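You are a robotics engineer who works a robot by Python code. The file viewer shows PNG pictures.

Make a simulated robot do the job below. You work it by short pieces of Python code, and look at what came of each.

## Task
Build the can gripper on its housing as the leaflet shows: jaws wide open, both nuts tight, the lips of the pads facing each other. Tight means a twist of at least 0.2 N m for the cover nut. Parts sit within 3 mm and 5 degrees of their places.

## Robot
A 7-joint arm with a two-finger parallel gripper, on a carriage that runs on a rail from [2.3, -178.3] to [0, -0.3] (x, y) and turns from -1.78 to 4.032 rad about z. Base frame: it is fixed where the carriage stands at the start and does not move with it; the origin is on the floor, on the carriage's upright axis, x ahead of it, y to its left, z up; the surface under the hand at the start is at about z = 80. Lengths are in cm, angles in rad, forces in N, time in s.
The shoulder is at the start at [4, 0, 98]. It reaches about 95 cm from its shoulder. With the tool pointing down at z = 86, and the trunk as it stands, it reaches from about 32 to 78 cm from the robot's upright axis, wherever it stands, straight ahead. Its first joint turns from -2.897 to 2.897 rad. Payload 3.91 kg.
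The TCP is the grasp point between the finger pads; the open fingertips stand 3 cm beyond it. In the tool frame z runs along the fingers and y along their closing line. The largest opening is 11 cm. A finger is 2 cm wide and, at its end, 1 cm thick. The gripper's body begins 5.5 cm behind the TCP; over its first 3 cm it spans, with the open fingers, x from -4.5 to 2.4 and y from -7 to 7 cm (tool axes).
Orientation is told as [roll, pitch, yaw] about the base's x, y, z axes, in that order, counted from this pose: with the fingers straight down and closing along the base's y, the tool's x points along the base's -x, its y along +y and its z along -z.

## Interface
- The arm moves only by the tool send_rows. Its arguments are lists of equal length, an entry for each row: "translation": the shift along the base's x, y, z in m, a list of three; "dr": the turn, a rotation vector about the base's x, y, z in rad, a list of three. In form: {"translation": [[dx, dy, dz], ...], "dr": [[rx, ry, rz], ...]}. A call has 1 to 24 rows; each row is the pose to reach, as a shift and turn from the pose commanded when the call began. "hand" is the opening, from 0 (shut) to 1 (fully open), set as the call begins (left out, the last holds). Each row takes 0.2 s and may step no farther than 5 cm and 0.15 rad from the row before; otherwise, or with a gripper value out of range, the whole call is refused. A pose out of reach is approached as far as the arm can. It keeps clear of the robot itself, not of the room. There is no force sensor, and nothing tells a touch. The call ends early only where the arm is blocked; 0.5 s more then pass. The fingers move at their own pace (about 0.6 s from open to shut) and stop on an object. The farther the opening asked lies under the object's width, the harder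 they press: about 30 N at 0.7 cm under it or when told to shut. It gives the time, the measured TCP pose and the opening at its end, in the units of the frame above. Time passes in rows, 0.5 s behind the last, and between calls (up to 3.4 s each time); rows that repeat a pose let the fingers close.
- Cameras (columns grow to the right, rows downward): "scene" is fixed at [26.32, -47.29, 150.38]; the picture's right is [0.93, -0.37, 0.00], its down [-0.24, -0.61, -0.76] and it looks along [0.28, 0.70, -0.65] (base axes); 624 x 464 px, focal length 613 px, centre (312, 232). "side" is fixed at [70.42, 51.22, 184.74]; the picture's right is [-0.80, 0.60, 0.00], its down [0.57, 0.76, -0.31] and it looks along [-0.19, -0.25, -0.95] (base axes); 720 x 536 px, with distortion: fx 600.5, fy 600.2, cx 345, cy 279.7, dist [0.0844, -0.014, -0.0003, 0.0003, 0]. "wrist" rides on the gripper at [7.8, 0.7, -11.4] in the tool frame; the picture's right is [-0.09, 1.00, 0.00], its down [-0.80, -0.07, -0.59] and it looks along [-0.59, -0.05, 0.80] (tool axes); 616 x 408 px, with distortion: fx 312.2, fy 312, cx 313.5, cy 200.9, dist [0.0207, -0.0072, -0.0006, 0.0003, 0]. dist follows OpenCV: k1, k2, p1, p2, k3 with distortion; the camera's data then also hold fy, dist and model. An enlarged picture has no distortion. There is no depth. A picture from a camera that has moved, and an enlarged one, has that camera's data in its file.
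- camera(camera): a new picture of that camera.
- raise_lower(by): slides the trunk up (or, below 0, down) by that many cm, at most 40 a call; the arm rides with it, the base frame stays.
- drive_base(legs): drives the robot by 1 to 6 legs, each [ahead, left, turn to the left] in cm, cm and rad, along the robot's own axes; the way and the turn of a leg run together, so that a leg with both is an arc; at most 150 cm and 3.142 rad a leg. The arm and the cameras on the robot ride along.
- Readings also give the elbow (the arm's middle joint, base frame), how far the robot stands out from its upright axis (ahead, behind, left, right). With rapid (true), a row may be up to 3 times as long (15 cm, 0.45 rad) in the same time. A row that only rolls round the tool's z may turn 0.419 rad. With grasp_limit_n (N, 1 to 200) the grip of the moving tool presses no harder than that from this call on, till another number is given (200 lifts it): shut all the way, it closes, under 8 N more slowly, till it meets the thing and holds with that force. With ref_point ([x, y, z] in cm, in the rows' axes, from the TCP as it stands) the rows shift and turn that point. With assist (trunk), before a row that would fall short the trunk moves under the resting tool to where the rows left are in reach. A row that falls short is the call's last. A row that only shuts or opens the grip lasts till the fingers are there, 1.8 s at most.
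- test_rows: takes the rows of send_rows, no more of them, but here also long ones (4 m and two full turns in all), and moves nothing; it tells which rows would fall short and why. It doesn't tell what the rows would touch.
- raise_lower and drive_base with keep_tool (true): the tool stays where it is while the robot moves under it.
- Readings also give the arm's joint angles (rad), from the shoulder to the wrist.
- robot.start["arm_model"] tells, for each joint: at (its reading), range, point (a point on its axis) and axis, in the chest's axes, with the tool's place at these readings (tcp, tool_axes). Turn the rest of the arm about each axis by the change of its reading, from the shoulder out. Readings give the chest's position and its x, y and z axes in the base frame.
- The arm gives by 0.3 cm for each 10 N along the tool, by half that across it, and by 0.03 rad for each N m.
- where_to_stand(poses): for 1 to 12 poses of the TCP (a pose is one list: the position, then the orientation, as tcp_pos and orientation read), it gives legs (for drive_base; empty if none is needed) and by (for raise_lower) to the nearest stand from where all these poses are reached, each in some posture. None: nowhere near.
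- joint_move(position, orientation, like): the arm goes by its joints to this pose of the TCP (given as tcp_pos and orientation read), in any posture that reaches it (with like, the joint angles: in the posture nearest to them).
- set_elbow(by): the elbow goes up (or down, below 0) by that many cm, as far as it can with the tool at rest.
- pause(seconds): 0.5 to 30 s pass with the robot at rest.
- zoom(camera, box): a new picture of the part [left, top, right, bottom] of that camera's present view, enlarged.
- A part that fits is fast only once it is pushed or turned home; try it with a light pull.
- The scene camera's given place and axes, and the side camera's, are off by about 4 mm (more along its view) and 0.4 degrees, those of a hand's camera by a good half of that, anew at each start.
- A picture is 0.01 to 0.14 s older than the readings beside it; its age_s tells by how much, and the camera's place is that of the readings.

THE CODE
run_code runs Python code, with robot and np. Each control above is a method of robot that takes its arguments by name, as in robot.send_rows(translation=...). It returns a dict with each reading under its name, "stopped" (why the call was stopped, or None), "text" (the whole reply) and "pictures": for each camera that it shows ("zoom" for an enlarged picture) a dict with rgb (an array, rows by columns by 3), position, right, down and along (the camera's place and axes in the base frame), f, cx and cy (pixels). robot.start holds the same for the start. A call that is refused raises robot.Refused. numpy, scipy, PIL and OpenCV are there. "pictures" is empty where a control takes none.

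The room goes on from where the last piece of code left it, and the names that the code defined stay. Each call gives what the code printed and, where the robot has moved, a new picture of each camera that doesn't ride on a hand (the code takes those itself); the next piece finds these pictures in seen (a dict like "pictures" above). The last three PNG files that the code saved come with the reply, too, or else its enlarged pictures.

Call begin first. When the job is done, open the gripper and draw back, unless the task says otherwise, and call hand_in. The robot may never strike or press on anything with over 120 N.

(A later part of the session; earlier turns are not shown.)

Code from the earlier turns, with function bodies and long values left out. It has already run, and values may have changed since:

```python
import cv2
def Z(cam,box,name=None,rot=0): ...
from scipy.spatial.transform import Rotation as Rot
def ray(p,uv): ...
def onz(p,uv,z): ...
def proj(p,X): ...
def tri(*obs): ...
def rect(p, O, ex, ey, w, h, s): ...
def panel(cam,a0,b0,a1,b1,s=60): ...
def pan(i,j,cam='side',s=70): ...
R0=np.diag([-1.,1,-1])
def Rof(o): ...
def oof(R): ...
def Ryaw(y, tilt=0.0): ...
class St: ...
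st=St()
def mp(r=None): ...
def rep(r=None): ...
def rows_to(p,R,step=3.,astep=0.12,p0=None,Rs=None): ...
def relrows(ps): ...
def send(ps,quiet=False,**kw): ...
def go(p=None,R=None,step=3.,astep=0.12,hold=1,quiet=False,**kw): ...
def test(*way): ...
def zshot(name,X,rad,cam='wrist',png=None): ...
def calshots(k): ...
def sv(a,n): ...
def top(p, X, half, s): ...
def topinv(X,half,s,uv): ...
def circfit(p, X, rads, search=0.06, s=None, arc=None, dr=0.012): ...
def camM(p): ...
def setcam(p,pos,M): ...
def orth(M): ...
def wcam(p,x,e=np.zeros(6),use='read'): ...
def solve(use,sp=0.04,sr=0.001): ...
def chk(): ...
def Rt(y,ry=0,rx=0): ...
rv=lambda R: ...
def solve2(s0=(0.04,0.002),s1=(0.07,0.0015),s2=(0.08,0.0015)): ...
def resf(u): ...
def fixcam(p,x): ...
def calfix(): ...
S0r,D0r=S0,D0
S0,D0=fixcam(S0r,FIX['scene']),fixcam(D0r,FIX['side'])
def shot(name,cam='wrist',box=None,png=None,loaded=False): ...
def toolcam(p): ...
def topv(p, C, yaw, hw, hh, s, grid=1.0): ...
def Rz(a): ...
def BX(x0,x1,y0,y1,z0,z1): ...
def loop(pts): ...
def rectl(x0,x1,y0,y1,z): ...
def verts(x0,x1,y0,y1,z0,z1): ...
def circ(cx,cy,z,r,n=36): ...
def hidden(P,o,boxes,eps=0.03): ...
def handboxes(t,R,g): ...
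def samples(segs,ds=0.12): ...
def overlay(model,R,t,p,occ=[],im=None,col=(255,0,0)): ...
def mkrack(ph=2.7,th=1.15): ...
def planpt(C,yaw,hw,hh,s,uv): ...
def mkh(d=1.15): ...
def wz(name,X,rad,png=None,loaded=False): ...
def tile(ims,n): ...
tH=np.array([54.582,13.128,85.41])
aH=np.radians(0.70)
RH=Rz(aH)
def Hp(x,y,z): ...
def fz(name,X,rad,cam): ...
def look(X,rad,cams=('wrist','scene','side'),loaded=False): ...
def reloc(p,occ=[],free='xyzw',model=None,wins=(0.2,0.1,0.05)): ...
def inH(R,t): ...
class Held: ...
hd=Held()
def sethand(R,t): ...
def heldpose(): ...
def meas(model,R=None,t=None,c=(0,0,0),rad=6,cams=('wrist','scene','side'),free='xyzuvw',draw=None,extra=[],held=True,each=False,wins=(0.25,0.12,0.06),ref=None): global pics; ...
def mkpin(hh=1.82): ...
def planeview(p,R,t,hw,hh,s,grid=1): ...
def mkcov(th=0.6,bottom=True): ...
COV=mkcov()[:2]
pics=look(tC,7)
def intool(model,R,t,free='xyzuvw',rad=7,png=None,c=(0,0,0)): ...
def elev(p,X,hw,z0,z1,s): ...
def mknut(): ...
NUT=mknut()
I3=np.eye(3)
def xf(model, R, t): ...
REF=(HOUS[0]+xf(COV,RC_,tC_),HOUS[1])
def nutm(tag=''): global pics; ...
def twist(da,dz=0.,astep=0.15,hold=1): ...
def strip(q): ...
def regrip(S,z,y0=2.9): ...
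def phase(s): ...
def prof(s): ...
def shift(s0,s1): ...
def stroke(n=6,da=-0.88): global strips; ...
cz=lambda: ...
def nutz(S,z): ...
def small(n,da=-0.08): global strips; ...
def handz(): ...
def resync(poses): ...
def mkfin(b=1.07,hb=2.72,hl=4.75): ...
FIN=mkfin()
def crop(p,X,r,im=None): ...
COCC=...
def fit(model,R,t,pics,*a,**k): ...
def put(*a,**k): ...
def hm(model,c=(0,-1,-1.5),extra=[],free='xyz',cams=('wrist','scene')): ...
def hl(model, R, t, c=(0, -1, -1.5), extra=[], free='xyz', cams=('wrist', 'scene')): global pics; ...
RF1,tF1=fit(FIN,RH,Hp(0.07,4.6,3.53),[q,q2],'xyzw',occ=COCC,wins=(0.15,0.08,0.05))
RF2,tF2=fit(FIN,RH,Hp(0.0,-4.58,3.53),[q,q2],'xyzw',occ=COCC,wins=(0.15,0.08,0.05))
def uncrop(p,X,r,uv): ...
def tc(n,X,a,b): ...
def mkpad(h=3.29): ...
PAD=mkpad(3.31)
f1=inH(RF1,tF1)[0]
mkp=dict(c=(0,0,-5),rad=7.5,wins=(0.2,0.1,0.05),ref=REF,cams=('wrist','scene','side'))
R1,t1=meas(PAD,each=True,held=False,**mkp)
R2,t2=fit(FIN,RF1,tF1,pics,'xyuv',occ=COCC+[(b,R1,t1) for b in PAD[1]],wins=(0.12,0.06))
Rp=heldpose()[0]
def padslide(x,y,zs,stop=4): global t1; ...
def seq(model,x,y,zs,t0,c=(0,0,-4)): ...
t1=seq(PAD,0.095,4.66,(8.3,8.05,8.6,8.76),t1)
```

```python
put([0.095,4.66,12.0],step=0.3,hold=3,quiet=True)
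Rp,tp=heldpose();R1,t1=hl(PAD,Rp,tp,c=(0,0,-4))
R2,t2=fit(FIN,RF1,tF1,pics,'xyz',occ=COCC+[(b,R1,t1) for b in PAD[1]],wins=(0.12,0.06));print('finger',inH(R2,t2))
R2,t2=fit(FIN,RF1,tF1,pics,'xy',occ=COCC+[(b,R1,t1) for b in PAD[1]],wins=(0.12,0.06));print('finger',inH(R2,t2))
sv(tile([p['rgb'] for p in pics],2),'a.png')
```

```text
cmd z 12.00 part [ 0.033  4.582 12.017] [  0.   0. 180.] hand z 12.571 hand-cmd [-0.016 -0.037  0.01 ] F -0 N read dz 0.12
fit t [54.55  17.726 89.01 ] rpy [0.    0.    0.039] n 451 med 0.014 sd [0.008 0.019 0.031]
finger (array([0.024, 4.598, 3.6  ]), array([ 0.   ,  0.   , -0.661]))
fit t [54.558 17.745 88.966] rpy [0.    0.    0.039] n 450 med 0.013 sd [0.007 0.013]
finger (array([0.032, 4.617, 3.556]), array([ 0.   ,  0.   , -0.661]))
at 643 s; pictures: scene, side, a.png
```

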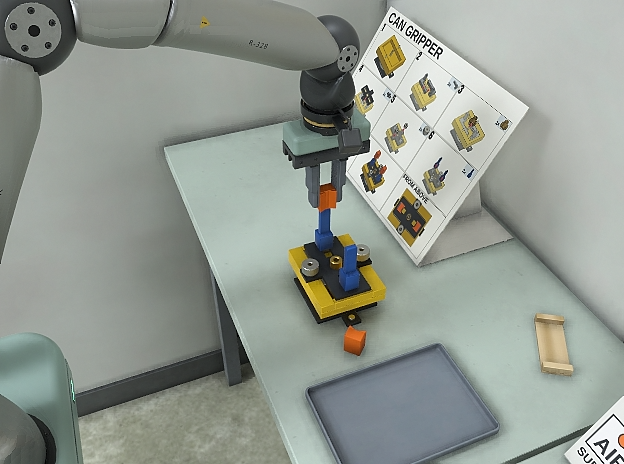

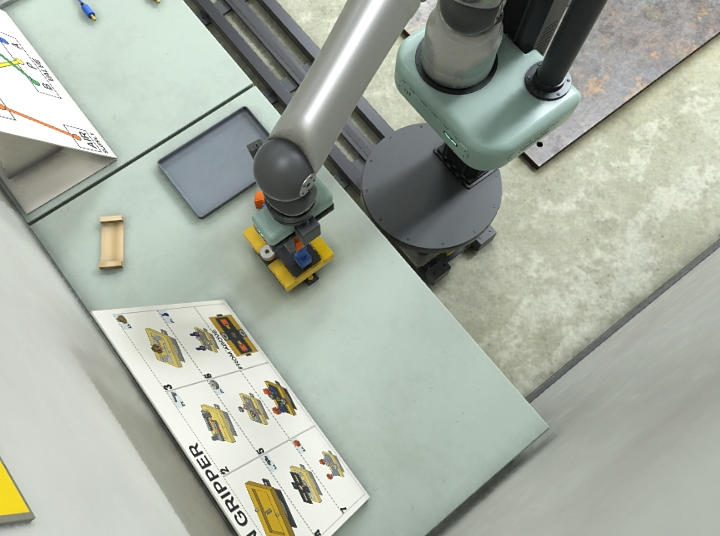

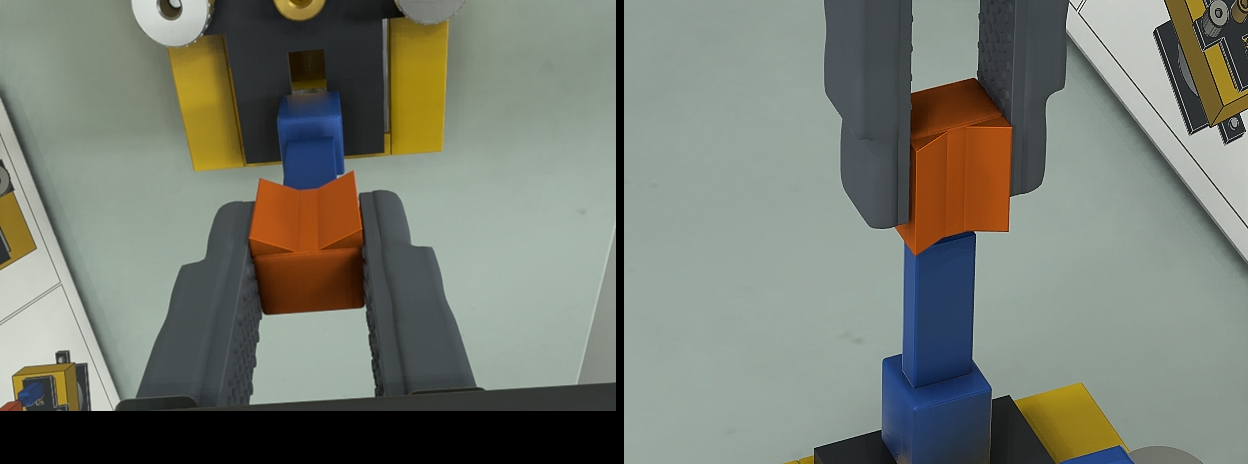

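```python
zc=padslide(0.095,4.67,(11.2,9.0),stop=5)
t1=seq(PAD,0.095,4.67,(8.45,8.1,8.55),Hp(0.02,4.57,8.67))
def lightpull(model,t,c=(0,0,-4),target=-0.045,base=0.0):
    for i in range(5):
        d=pics[0]['t'][2]-st.p[2]-base
        if d<=target+0.01: break
        go(st.p+[0,0,min(0.05,d-target)],hold=2,quiet=True);R_,t=hl(model,heldpose()[0],t,c=c)
    return t
t1=lightpull(PAD,t1)
r=robot.pause(seconds=1);st.last=r;R_,t1=hl(PAD,heldpose()[0],t1,c=(0,0,-4))
go(st.p+[0,0,-0.12],hold=1,quiet=True);R_,t1=hl(PAD,heldpose()[0],t1,c=(0,0,-4))
sv(tile([p['rgb'] for p in pics],2),'a.png')
```

```text
cmd z 11.20 part [ 0.019  4.556 11.247] [  0.   0. 180.] hand z 11.784 hand-cmd [-0.029 -0.066  0.023] F 0 N read dz 0.10
cmd z 9.00 part [0.013 4.547 9.103] [  0.   0. 180.] hand z 9.602 hand-cmd [-0.025 -0.048  0.042] F 1 N read dz 0.12
cmd z 8.45 part [0.026 4.562 8.671] [  0.   0. 180.] hand z 9.184 hand-cmd [-0.01  -0.036  0.173] F 5 N read dz 0.21
cmd z 8.10 part [0.05  4.565 8.657] [  0.   0. 180.] hand z 9.172 hand-cmd [ 0.013 -0.037  0.511] F 16 N read dz 0.55
cmd z 8.55 part [0.04  4.57  8.661] [  0.   0. 180.] hand z 9.178 hand-cmd [ 0.008 -0.033  0.068] F 2 N read dz 0.11
cmd z 8.60 part [0.034 4.569 8.668] [  0.   0. 180.] hand z 9.192 hand-cmd [ 0.    -0.034  0.032] F 0 N read dz 0.06
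cmd z 8.65 part [0.036 4.569 8.668] [  0.   0. 180.] hand z 9.193 hand-cmd [-0.002 -0.033 -0.017] F -1 N read dz 0.01
cmd z 8.68 part [0.036 4.567 8.765] [  0.   0. 180.] hand z 9.290 hand-cmd [ 0.005 -0.042  0.052] F 1 N read dz 0.02
cmd z 8.73 part [0.036 4.562 8.767] [  0.   0. 180.] hand z 9.294 hand-cmd [ 0.005 -0.047  0.005] F -0 N read dz -0.03
cmd z 8.78 part [0.028 4.561 8.866] [  0.   0. 180.] hand z 9.387 hand-cmd [-0.009 -0.04   0.048] F 1 N read dz 0.05
cmd z 8.78 part [0.03  4.562 8.862] [  0.   0. 180.] hand z 9.380 hand-cmd [-0.007 -0.039  0.042] F 1 N read dz 0.04
cmd z 8.66 part [0.032 4.547 8.764] [  0.   0. 180.] hand z 9.290 hand-cmd [ 0.003 -0.06   0.072] F 2 N read dz 0.09
at 657 s; pictures: scene, side, a.png
```

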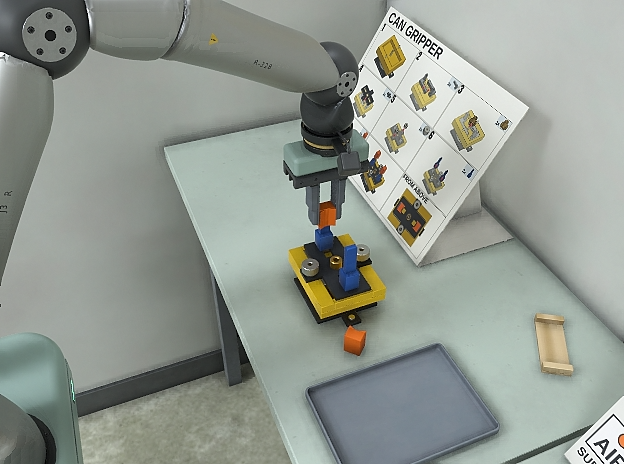

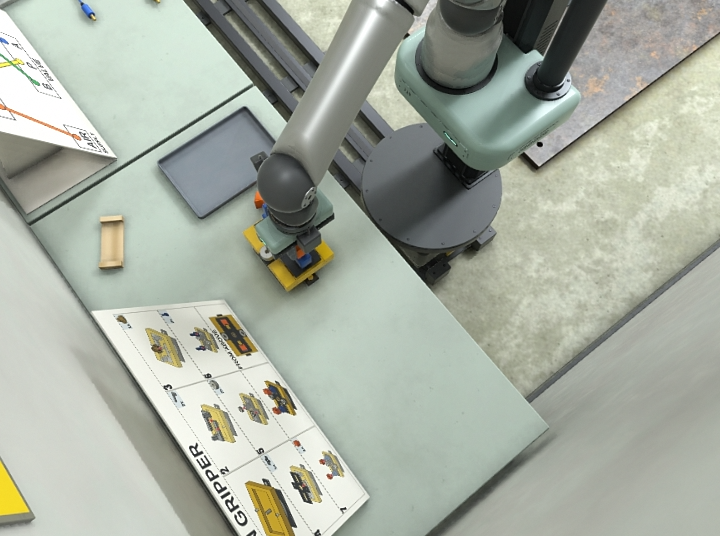

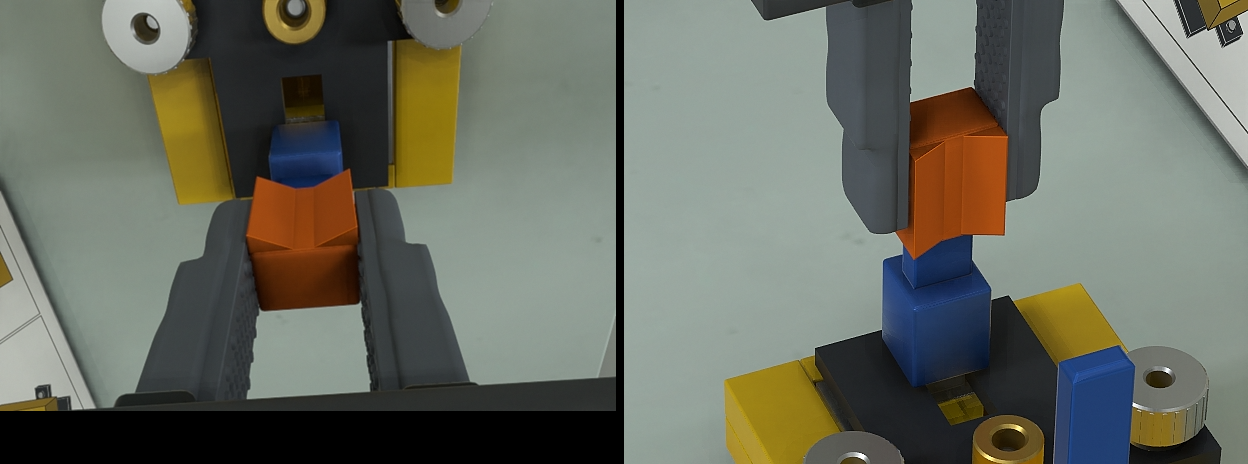

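```python
def softpull(t,N=2,up=0.45,c=(0,0,-4),op=0.29):
    go(hand=op,hold=3,quiet=True)
    go(hand=0,grasp_limit_n=N,hold=9,quiet=True);print('gap',st.last['finger_gap'])
    R_,t=hl(PAD,heldpose()[0],t,c=c);z0=t[2]
    for i in range(3):
        go(st.p+[0,0,up/3],step=0.075,hold=1,quiet=True);R_,t=hl(PAD,heldpose()[0],t+[0,0,0.05],c=c)
    print('pad rose %.2f of %.2f'%(t[2]-z0,up));return t
put([0.095,4.67,8.55],step=0.1,hold=1,quiet=True)
t1=softpull(Hp(0.03,4.56,8.67))
sv(tile([p['rgb'] for p in pics],2),'a.png')
```

```text
gap 2.51
cmd z 8.55 part [0.039 4.566 8.664] [  0.   0. 180.] hand z 9.079 hand-cmd [ 0.01  -0.031 -0.032] F -2 N read dz 0.07
cmd z 8.70 part [0.028 4.563 8.804] [  0.   0. 180.] hand z 9.227 hand-cmd [-0.003 -0.036 -0.034] F -2 N read dz 0.03
cmd z 8.85 part [0.019 4.561 8.959] [  0.   0. 180.] hand z 9.385 hand-cmd [-0.017 -0.045 -0.026] F -2 N read dz -0.02
cmd z 9.00 part [0.025 4.584 9.087] [  0.   0. 180.] hand z 9.525 hand-cmd [-0.017 -0.028 -0.036] F -2 N read dz 0.04
pad rose 0.42 of 0.45
at 664 s; pictures: scene, side, a.png
```

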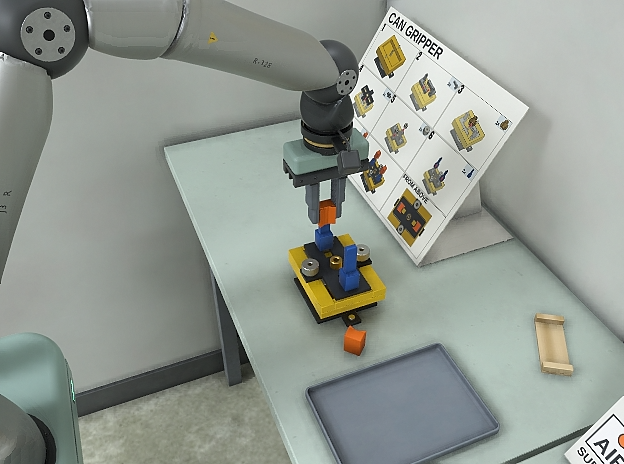

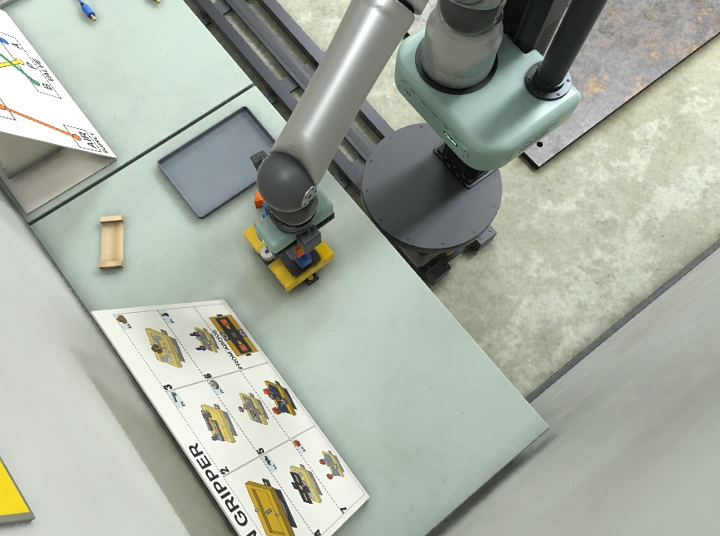

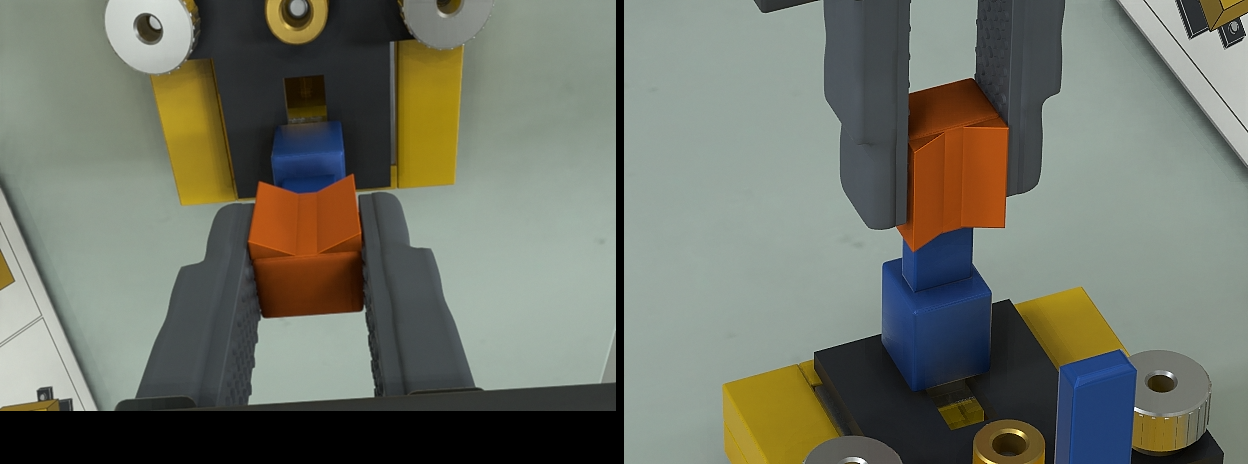

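```python
go(hand=0,grasp_limit_n=200,hold=4,quiet=True)
Rp,tp=heldpose();sethand(Rp,[tp[0],tp[1],t1[2]+0.03])
put([0.095,4.67,12.3],step=0.3,hold=3,quiet=True)
zc=padslide(0.095,4.67,(11.2,9.0),stop=5)
t1=seq(PAD,0.095,4.67,(8.5,8.05,8.55),Hp(0.02,4.57,8.67))
t1=softpull(t1)
sv(tile([p['rgb'] for p in pics],2),'a.png')
```

```text
cmd z 11.20 part [ 0.018  4.598 11.195] [  0.   0. 180.] hand z 11.638 hand-cmd [-0.023 -0.027 -0.005] F -1 N read dz 0.08
cmd z 9.00 part [0.006 4.571 9.045] [  0.   0. 180.] hand z 9.475 hand-cmd [-0.031 -0.037  0.032] F 0 N read dz 0.09
cmd z 8.50 part [0.02  4.553 8.674] [  0.   0. 180.] hand z 9.090 hand-cmd [-0.007 -0.049  0.146] F 4 N read dz 0.11
cmd z 8.05 part [0.03  4.551 8.679] [  0.   0. 180.] hand z 9.077 hand-cmd [-0.009 -0.031  0.584] F 19 N read dz 0.55
cmd z 8.55 part [0.024 4.551 8.678] [  0.   0. 180.] hand z 9.078 hand-cmd [-0.01  -0.038  0.085] F 2 N read dz 0.06
gap 2.51
cmd z 8.55 part [0.028 4.557 8.675] [  0.   0. 180.] hand z 8.992 hand-cmd [-0.001 -0.037 -0.001] F -1 N read dz -0.15
cmd z 8.70 part [0.01  4.547 8.818] [  0.   0. 180.] hand z 9.133 hand-cmd [-0.02  -0.042 -0.011] F -1 N read dz -0.05
cmd z 8.85 part [0.001 4.538 8.979] [  0.   0. 180.] hand z 9.296 hand-cmd [-0.032 -0.052  0.003] F -1 N read dz -0.07
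cmd z 9.00 part [0.034 4.607 9.092] [  0.   0. 180.] hand z 9.429 hand-cmd [ 0.001  0.    -0.014] F -1 N read dz 0.14
pad rose 0.42 of 0.45
at 683 s; pictures: scene, side, a.png
```

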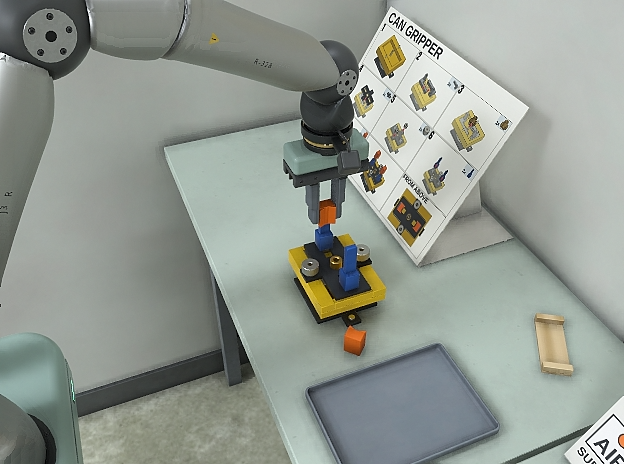

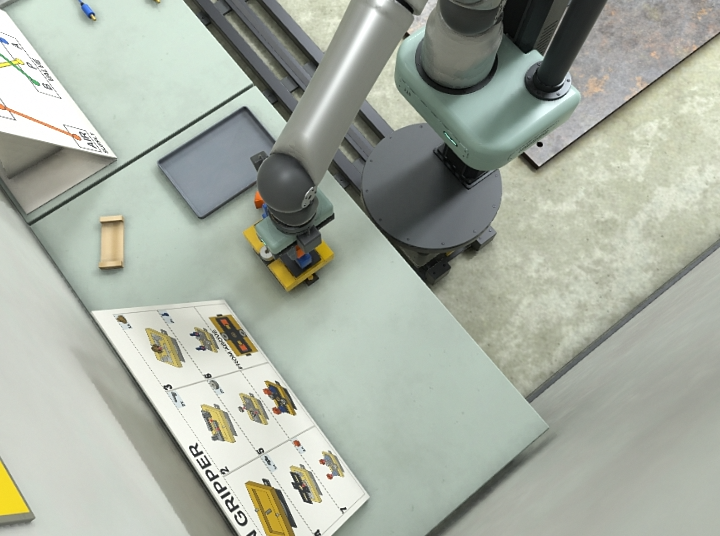

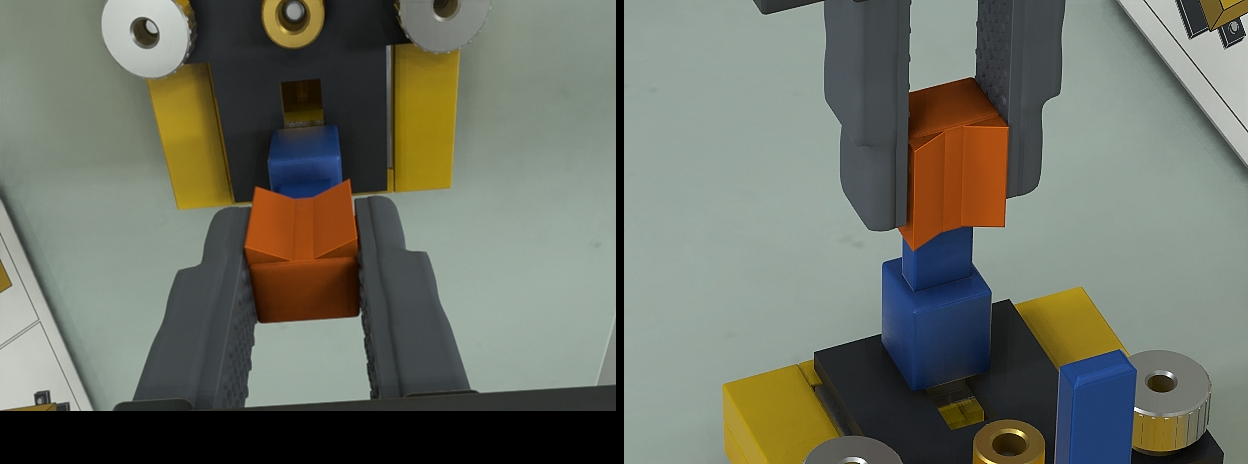

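```python
go(hand=0,grasp_limit_n=200,hold=4,quiet=True)
Rp,tp=heldpose();sethand(Rp,[tp[0],tp[1],t1[2]+0.03])
put([0.095,4.66,12.3],step=0.3,hold=3,quiet=True)
zc=padslide(0.095,4.66,(11.2,9.0),stop=5)
t1=seq(PAD,0.095,4.66,(8.55,),Hp(0.02,4.57,8.67))
gripP=st.p.copy()
go(hand=0.29,hold=3,quiet=True)
go(st.p+[0,0,3.6],step=0.9,hold=0,quiet=True)
go(hand=0.03,hold=4)
top=Hp(0.04,4.63,8.69)
go(top+[0,0,3.15],hold=2,quiet=True);R_,t1=hl(PAD,Rp,t1,c=(0,0,-4))
sv(tile([p['rgb'] for p in pics],2),'a.png')
```

```text
cmd z 11.20 part [ 0.068  4.553 11.199] [  0.   0. 180.] hand z 11.542 hand-cmd [ 0.029 -0.052  0.021] F 0 N read dz 0.12
cmd z 9.00 part [0.004 4.566 9.02 ] [  0.   0. 180.] hand z 9.366 hand-cmd [-0.026 -0.039  0.045] F 1 N read dz 0.13
cmd z 8.55 part [0.023 4.562 8.667] [  0.   0. 180.] hand z 8.998 hand-cmd [-0.005 -0.029  0.127] F 4 N read dz 0.22
t696.7 pos [54.49 17.62 97.88] ori [0.    0.    1.583] gap 0.35 | err [-0.083 -0.09  -0.001] [-0.  0. -0.] | None
cmd z 11.52 part [0.022 4.548 8.681] [  0.   0. 180.] hand z 11.855 hand-cmd [-0.131 -0.066  0.015] F -0 N read dz 0.13
at 697 s; pictures: scene, side, a.png
```

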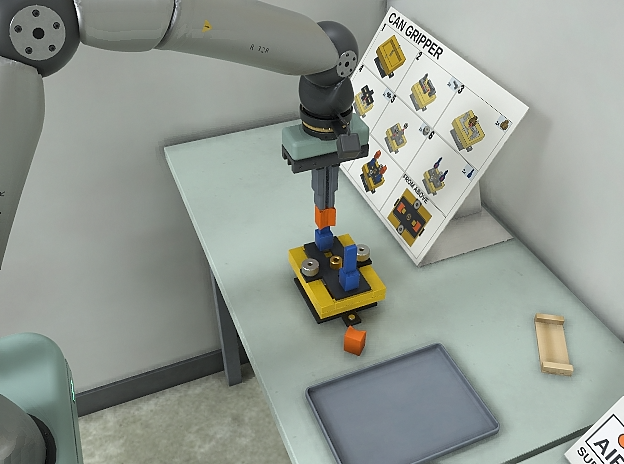

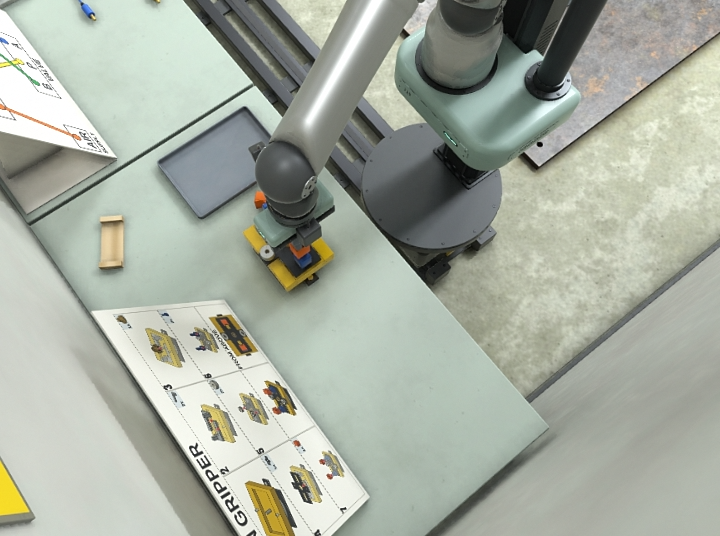

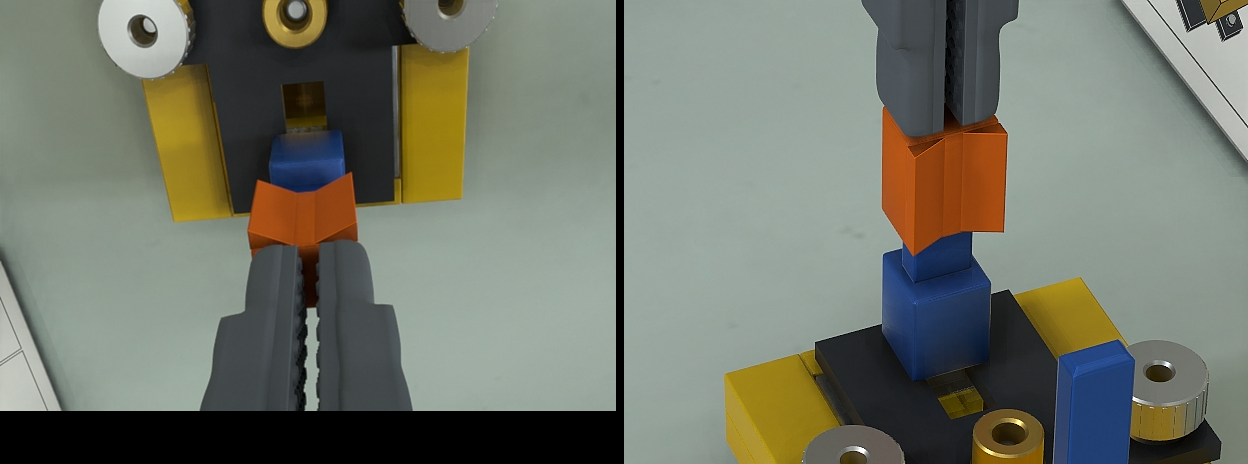

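```python
go(st.p+[0.1,0.04,0],hold=1,quiet=True)
for dz in(0.45,0.35,0.25,0.2):
    go(st.p-[0,0,dz],step=0.1,hold=2,quiet=True);R_,t1=hl(PAD,Rp,t1,c=(0,0,-4))
a=pics[1]['rgb']
go(st.p+[0,0,1.7],step=0.3,hold=0,quiet=True)
go(hand=0.29,hold=3,quiet=True)
go(gripP+[0,0,0.2],step=0.8,hold=1,quiet=True)
t1=softpull(t1)
sv(tile([a,pics[1]['rgb']],2),'a.png')
```

```text
cmd z 11.07 part [0.031 4.565 8.66 ] [  0.   0. 180.] hand z 11.622 hand-cmd [-0.045 -0.018  0.232] F 7 N read dz 0.33
cmd z 10.72 part [0.03  4.562 8.662] [  0.   0. 180.] hand z 11.623 hand-cmd [-0.051 -0.015  0.583] F 19 N read dz 0.67
cmd z 10.47 part [0.035 4.568 8.657] [  0.   0. 180.] hand z 11.621 hand-cmd [-0.046 -0.014  0.831] F 27 N read dz 0.92
cmd z 10.27 part [0.038 4.559 8.66 ] [  0.   0. 180.] hand z 11.610 hand-cmd [-0.038 -0.031  1.02 ] F 33 N read dz 1.12
gap 2.52
cmd z 8.75 part [0.018 4.558 8.676] [  0.   0. 180.] hand z 9.048 hand-cmd [-0.01  -0.018 -0.024] F -1 N read dz -0.01
cmd z 8.90 part [0.001 4.549 8.816] [  0.   0. 180.] hand z 9.182 hand-cmd [-0.027 -0.024 -0.039] F -2 N read dz 0.03
cmd z 9.05 part [0.008 4.564 8.946] [  0.   0. 180.] hand z 9.329 hand-cmd [-0.02  -0.023 -0.042] F -2 N read dz -0.09
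cmd z 9.20 part [-0.002  4.555  9.107] [  0.   0. 180.] hand z 9.478 hand-cmd [-0.033 -0.024 -0.043] F -2 N read dz 0.10
pad rose 0.43 of 0.45
at 713 s; pictures: scene, side, a.png
```

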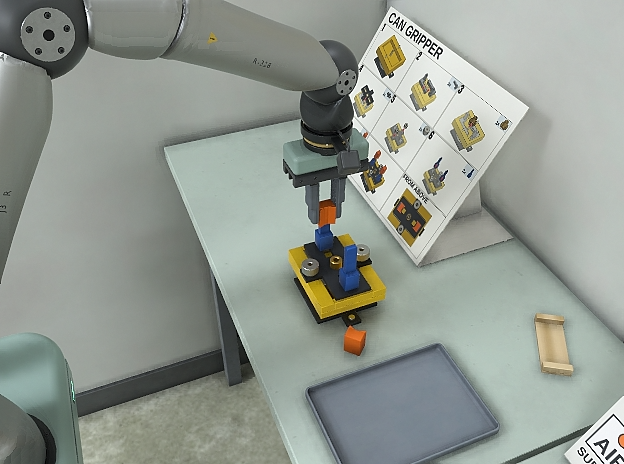

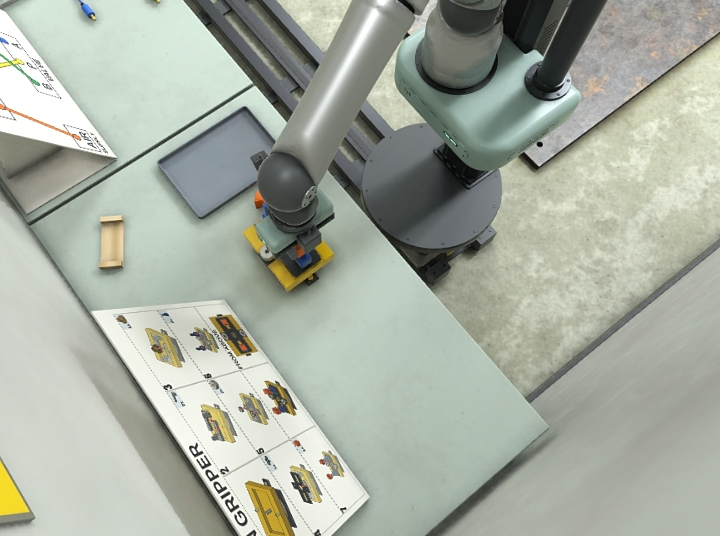

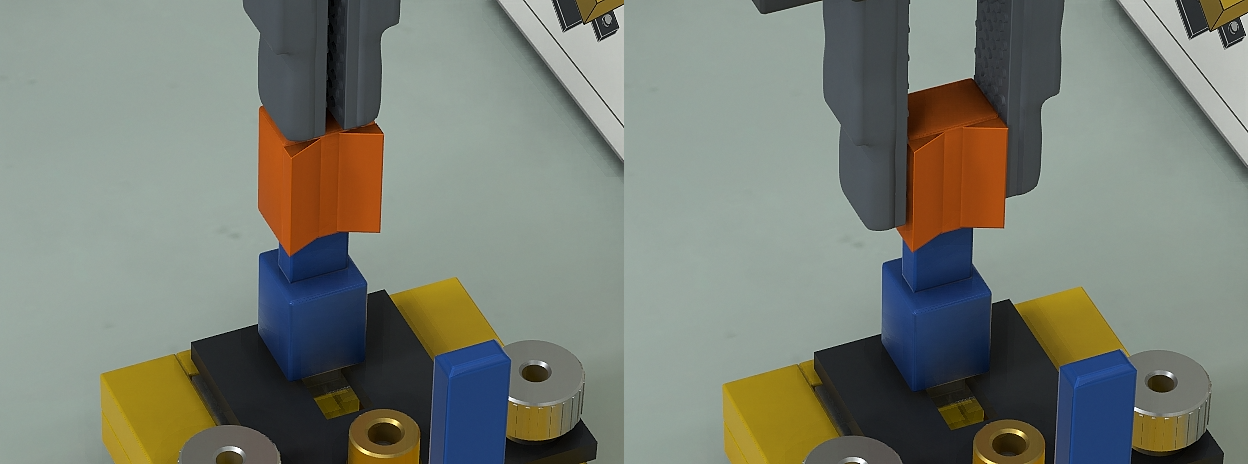

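```python
go(st.p-[0,0,0.5],step=0.1,hold=1,quiet=True)
go(hand=0.29,grasp_limit_n=200,hold=3,quiet=True)
go(st.p+[0,0,4],step=1,hold=0,quiet=True)
go([45,8,103],Ryaw(0.8),hold=0)
S0k,D0k=S0,D0;S0,D0=S0r,D0r
a0=0.6+13.5+2;b0=3+8.85*2
im=panel('side',a0,b0,a0+10,b0+8.85,120);S0,D0=S0k,D0k
sv(im,'a.png');LEAF=im
```

```text
t718.1 pos [ 45.08   8.12 103.06] ori [ 0.005 -0.002  0.802] gap 3.21 | err [0.08 0.12 0.06] [0.005 0.002 0.002] | None
at 718 s; pictures: scene, side, a.png
```

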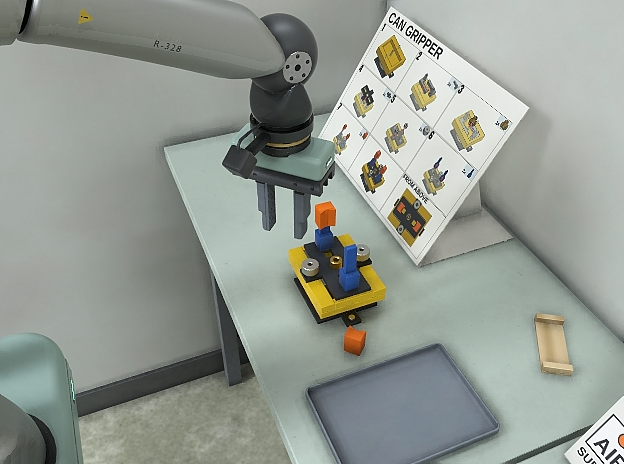

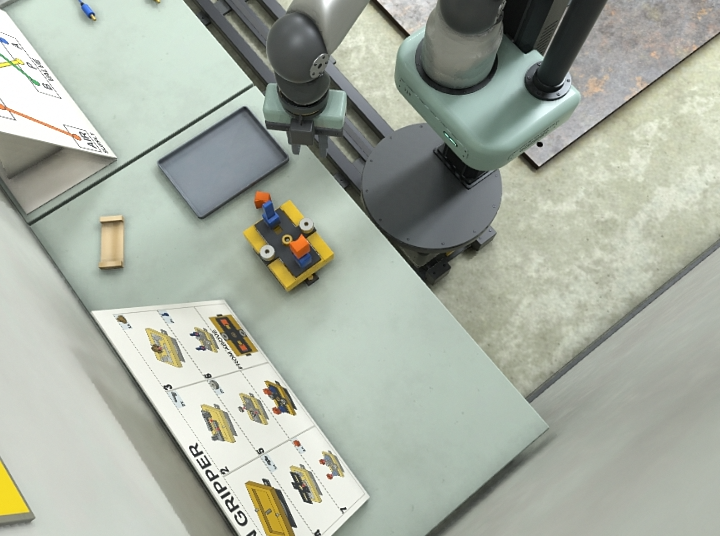

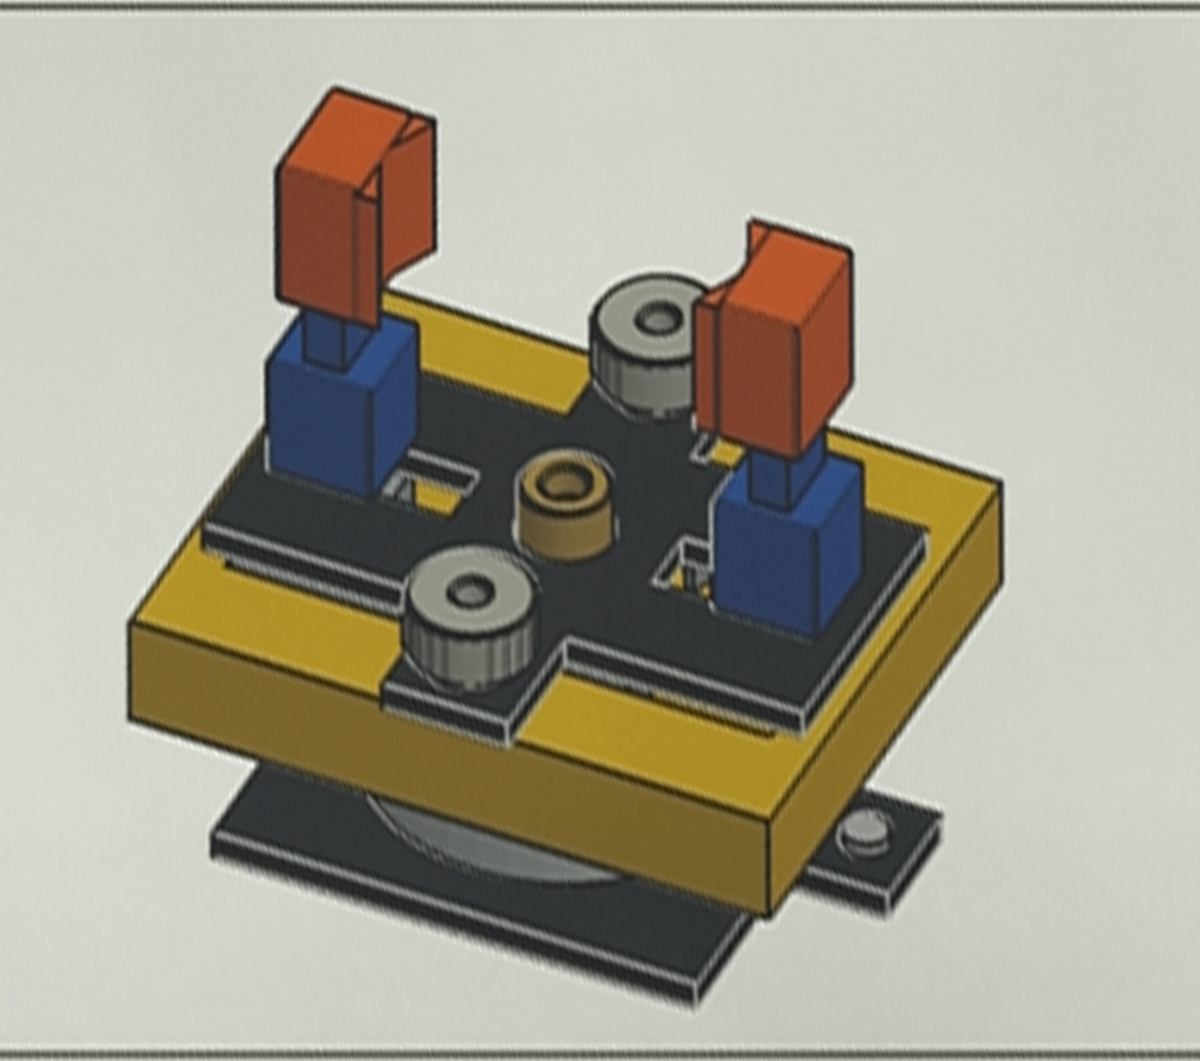

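```python
C3=np.array([[-5.17,6.56,0],[-5.17,-6.56,0],[5.17,-6.56,0]]);c2=np.array([[130,622],[768,818],[1002,482.]])
ey_=(c2[0]-c2[1])/13.12;ex_=(c2[2]-c2[1])/10.34;o_=c2[1]+5.17*ex_+6.56*ey_
s_=np.hypot(ex_[0],ey_[0]);sz=np.sqrt(s_**2-ex_[1]**2-ey_[1]**2);print(ex_,ey_,o_,s_,sz)
def lp(X): X=np.asarray(X);return o_+X[...,:1]*ex_+X[...,1:2]*ey_+X[...,2:]*np.array([0,-sz])
print('nut tops z',(lp([-4.2,0,0])[1]-591)/sz,(lp([4.2,0,0])[1]-319)/sz,'hub',(o_[1]-482)/sz)
im=LEAF.copy();view=np.cross([ex_[0],ey_[0],0],[ex_[1],ey_[1],-sz]);view/=np.linalg.norm(view);view*=np.sign(view[2])
parts=[(FIN,I3,[0,4.6,3.55]),(FIN,I3,[0,-4.6,3.55]),(PAD,Rz(np.pi),[0,4.6,8.68]),(PAD,I3,[0,-4.6,8.68]),(NUT,I3,[-4.2,0,2.43]),(NUT,I3,[4.2,0,2.43]),(COV,I3,[0,0,0.62])]
bx=[(b,R_,np.array(t_,float)) for m,R_,t_ in parts for b in m[1]]
for m,R_,t_ in parts:
    P,T=samples(m[0],0.12);X=P@R_.T+t_
    for q in lp(X[~hidden(X,view*1e4,bx)]): cv2.circle(im,(int(q[0]*16),int(q[1]*16)),24,(0,255,0),-1,cv2.LINE_AA,4)
sv(im[40:800,100:1050],'a.png')
```

```text
[ 22.631 -32.495] [-48.628 -14.939] [566. 552.] 53.636083154281806 39.971480537553624
nut tops z 2.4387310455178315 2.4147294065596197 hub 1.7512486167289767
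at 718 s; pictures: a.png
```

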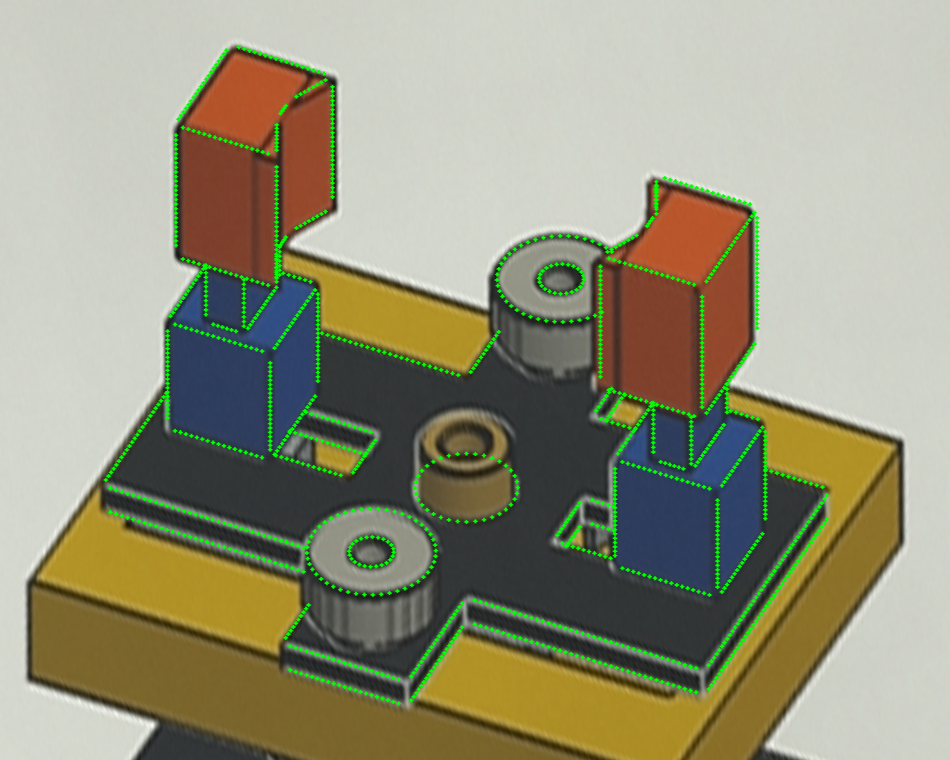

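```python
RPA_,tPA_=RH@Rz(np.pi),Hp(0.03,4.6,8.68)
PLACED=COCC+[(b,R_,t_) for b in FIN[1] for R_,t_ in((RF1,tF1),)]+[(b,RPA_,tPA_) for b in PAD[1]]
go(Hp(0.0,-4.55,14),Ryaw(aH),hand=0.16,hold=0)
go(Hp(0.0,-4.55,7.4),step=1.2,hold=2)
hd.R=R0.T.copy();hd.t=np.array([0,0,3.85])
R_,t2=hl(FIN,RF2,tF2,c=(0,1,-1.5))
dy=-4.58-(RH.T@(pics[0]['t']-tH))[1];go(st.p+[0,dy,0],hold=1,quiet=True)
go(hand=0,grasp_limit_n=3,hold=9);R_,t2=hl(FIN,RF2,t2,c=(0,1,-1.5));z0=t2[2]
for i in range(2):
    go(st.p+[0,0,0.2],step=0.1,hold=1,quiet=True);R_,t2=hl(FIN,RF2,t2,c=(0,1,-1.5))
print('finger rose %.2f of 0.40'%(t2[2]-z0))
go(hand=0.16,grasp_limit_n=200,hold=3)
sv(tile([p['rgb'] for p in pics],2),'a.png')
```

```text
t719.9 pos [54.71  8.4  99.39] ori [0.    0.006 0.007] gap 1.8 | err [ 0.072 -0.178 -0.02 ] [-0.     0.006 -0.005] | None
t721.6 pos [54.6   8.54 92.79] ori [0.    0.004 0.009] gap 1.8 | err [-0.038 -0.038 -0.02 ] [-0.     0.004 -0.003] | None
cmd z 3.55 part [ 0.015 -4.528  3.525] [0.    0.    0.748] hand z 7.400 hand-cmd [-0.004  0.031  0.   ] F -1 N read dz -0.02
t724.9 pos [54.72  8.52 92.9 ] ori [0.    0.006 0.012] gap 0.76 | err [0.082 0.003 0.09 ] [-0.     0.006 -0.   ] | None
cmd z 3.55 part [ 0.026 -4.592  3.514] [0.    0.    0.748] hand z 7.409 hand-cmd [0.064 0.019 0.009] F -0 N read dz 0.09
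cmd z 3.75 part [ 0.012 -4.592  3.571] [0.    0.    0.748] hand z 7.468 hand-cmd [ 0.057  0.022 -0.132] F -5 N read dz -0.06
cmd z 3.95 part [ 0.049 -4.591  3.906] [0.    0.    0.748] hand z 7.815 hand-cmd [0.082 0.018 0.015] F -0 N read dz 0.08
finger rose 0.39 of 0.40
t727.5 pos [54.73  8.49 93.29] ori [0.001 0.006 0.012] gap 1.74 | err [ 0.092 -0.027  0.08 ] [ 0.001  0.006 -0.   ] | None
at 728 s; pictures: scene, side, a.png
```

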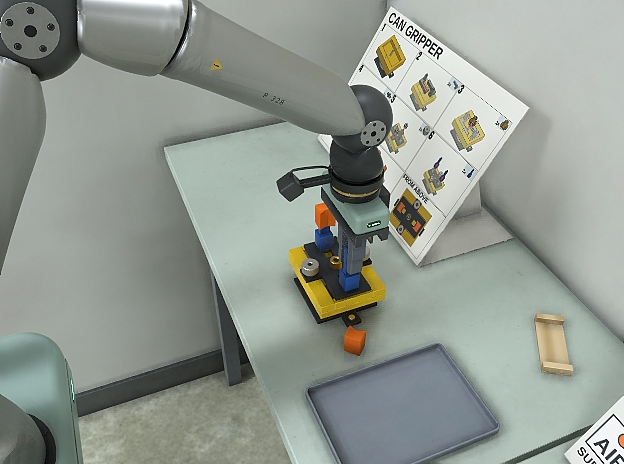

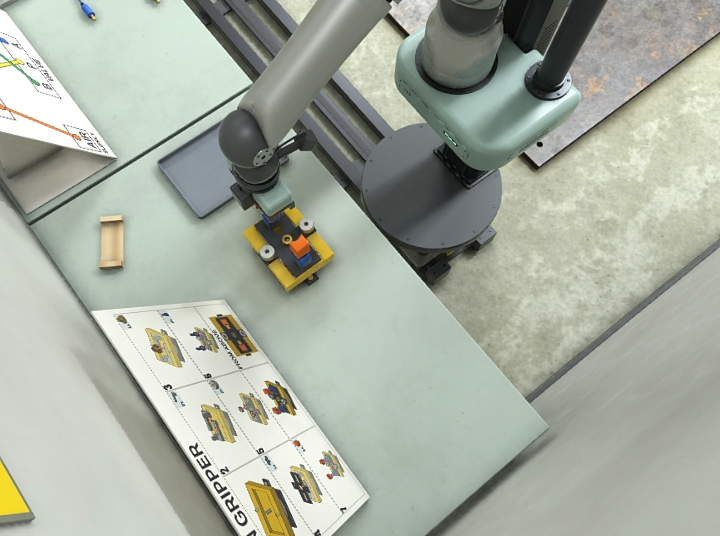

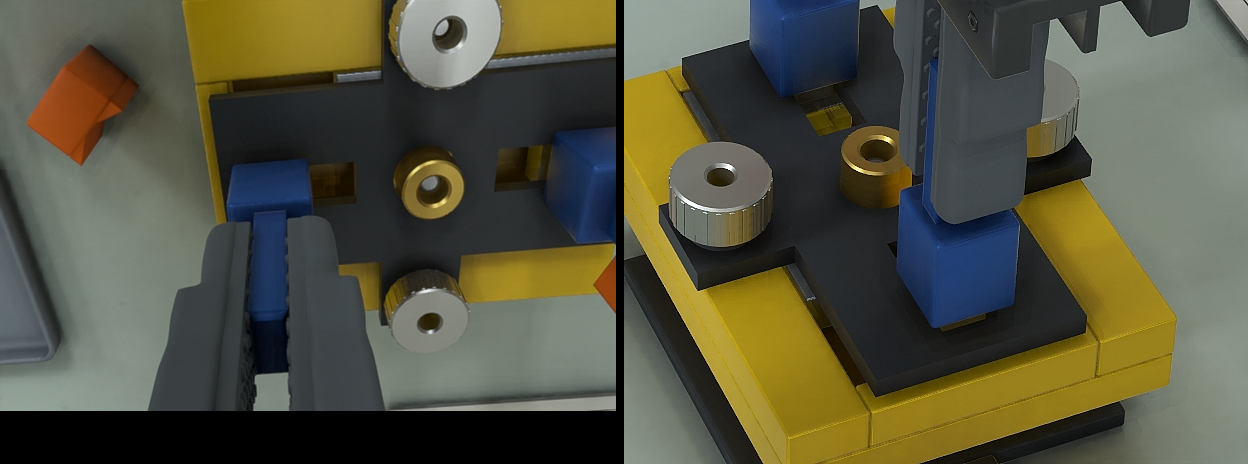

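```python
go(Hp(0.0,-4.6,3.53+3.2),step=0.4,hold=2,quiet=True)
go(hand=0,hold=5)
hd.R=R0.T.copy();hd.t=np.array([0,0,3.2])
R_,t2=hl(FIN,RH,Hp(0.02,-4.58,3.52),c=(0,1,-1.5))
go(st.p+[0,0,2.4],step=0.3,hold=3,quiet=True)
R1,t1=hm(FIN,c=(0,1,-1.5),free='xyzv');print('bottom',inH(R1,t1+R1@[0,0,-2.72])[0])
sv(tile([crop(p,t1-[0,0,2],3.5,overlay(FIN,R1,t1,p)) for p in pics],4),'a.png')
```

```text
t730.2 pos [54.75  8.3  92.26] ori [0.    0.006 0.01 ] gap 0.74 | err [ 0.112 -0.228  0.12 ] [-0.     0.006 -0.002] | None
cmd z 3.53 part [ 0.023 -4.597  3.505] [0. 0. 0.] hand z 6.741 hand-cmd [0.094 0.001 0.011] F -0 N read dz 0.12
cmd [-0.   -4.6   5.93] part [ 0.035 -4.596  5.869] [0.026 2.168 0.001] hand-cmd [ 0.026 -0.046  0.047] [0.001 0.005 0.002] read dz 0.18
bottom [-0.068 -4.595  3.151]
at 733 s; pictures: scene, side, a.png
```

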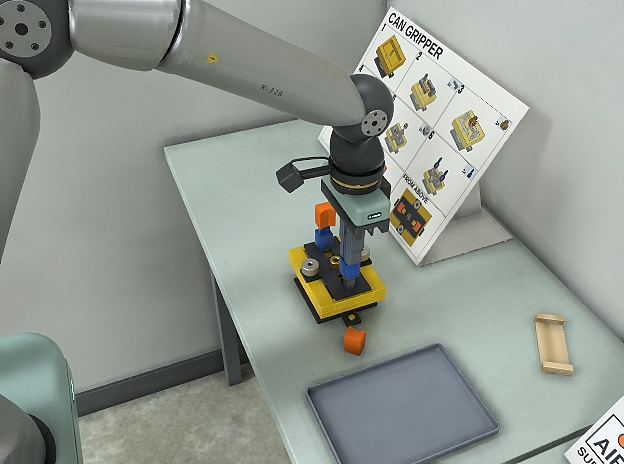

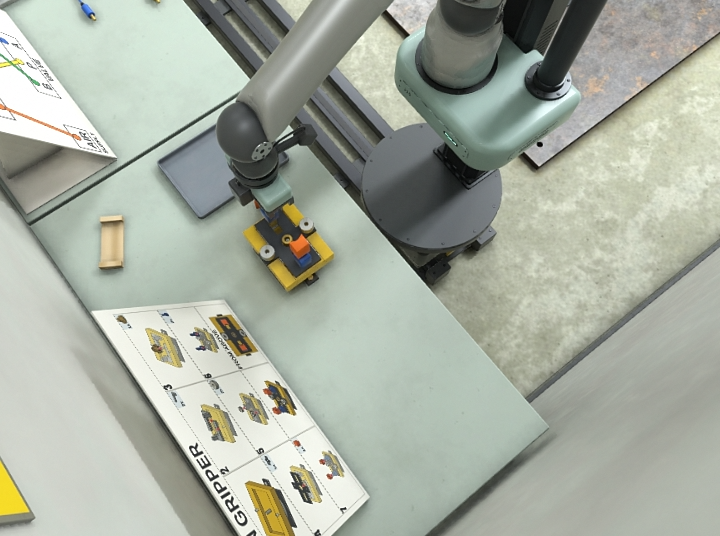

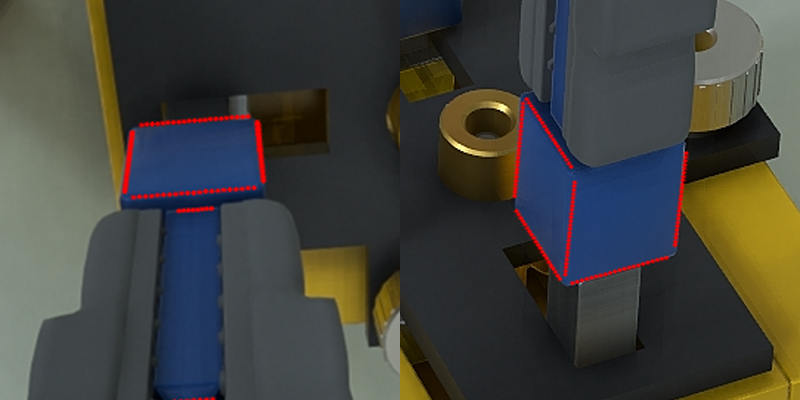

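```python
hd.R=R0.T@Rot.from_euler('y',1.9,degrees=True).as_matrix();hd.t=st.R.T@(t1+[0,-0.04,0.04]-st.p)
put([0.0,-4.59,5.8],np.radians(0.2),level=True,hold=2,quiet=True)
R1,t1=hm(FIN,c=(0,1,-1.5),free='xyzv');bx=inH(R1,t1+R1@[0,0,-2.72])[0];print('bottom',bx)
xA_=float(np.clip(0.0+(0.01-bx[0]),-0.08,0.08));Rp=heldpose()[0]
for z in(5.2,3.8):
    put([xA_,-4.6,z],step=0.2,hold=2,quiet=True);R1,t1=hm(FIN,c=(0,1,-1.5))
t1=seq(FIN,xA_,-4.6,(3.4,3.05,2.72,3.45),Hp(0.02,-4.55,3.53),c=(0,1,-1.5))
d=pics[0]['t'][2]-st.p[2]
go(st.p+[0,0,d+0.12],step=0.06,hold=2,quiet=True);R_,t1=hl(FIN,Rp,t1,c=(0,1,-1.5))
go(st.p-[0,0,0.22],step=0.1,hold=1,quiet=True);R_,t1=hl(FIN,Rp,t1,c=(0,1,-1.5))
sv(tile([crop(p,t1-[0,0,1.5],3.5) for p in pics],4),'a.png')
```

```text
cmd [-0.   -4.59  5.8 ] part [ 0.019 -4.511  5.761] [0.003 0.199 0.2  ] hand-cmd [ 0.041 -0.01   0.044] [0.003 0.004 0.007] read dz 0.18
bottom [ 0.009 -4.511  3.041]
cmd [ 0.001 -4.6    5.2  ] part [ 0.019 -4.541  5.092] [-0.   0.   0.2] hand-cmd [ 0.039 -0.031 -0.036] [0.003 0.004 0.007] read dz 0.15
cmd [ 0.001 -4.6    3.8  ] part [ 0.015 -4.6    3.825] [-0.   0.   0.2] hand-cmd [ 0.069 -0.042  0.033] [0.003 0.004 0.007] read dz 0.04
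cmd z 3.40 part [-0.025 -4.617  3.529] [-0.   0.   0.2] hand z 6.746 hand-cmd [ 0.047 -0.054  0.128] F 4 N read dz 0.24
cmd z 3.05 part [-0.029 -4.618  3.529] [-0.   0.   0.2] hand z 6.745 hand-cmd [ 0.036 -0.059  0.477] F 15 N read dz 0.59
cmd z 2.72 part [-0.018 -4.618  3.525] [-0.   0.   0.2] hand z 6.736 hand-cmd [ 0.058 -0.057  0.798] F 26 N read dz 0.91
cmd z 3.45 part [-0.021 -4.619  3.533] [-0.   0.   0.2] hand z 6.743 hand-cmd [ 0.059 -0.057  0.075] F 2 N read dz 0.19
cmd z 3.64 part [-0.026 -4.611  3.525] [-0.   0.   0.2] hand z 6.744 hand-cmd [ 0.071 -0.043 -0.118] F -5 N read dz -0.00
cmd z 3.42 part [-0.026 -4.612  3.525] [-0.   0.   0.2] hand z 6.745 hand-cmd [ 0.068 -0.044  0.102] F 3 N read dz 0.22
at 745 s; pictures: scene, side, a.png
```

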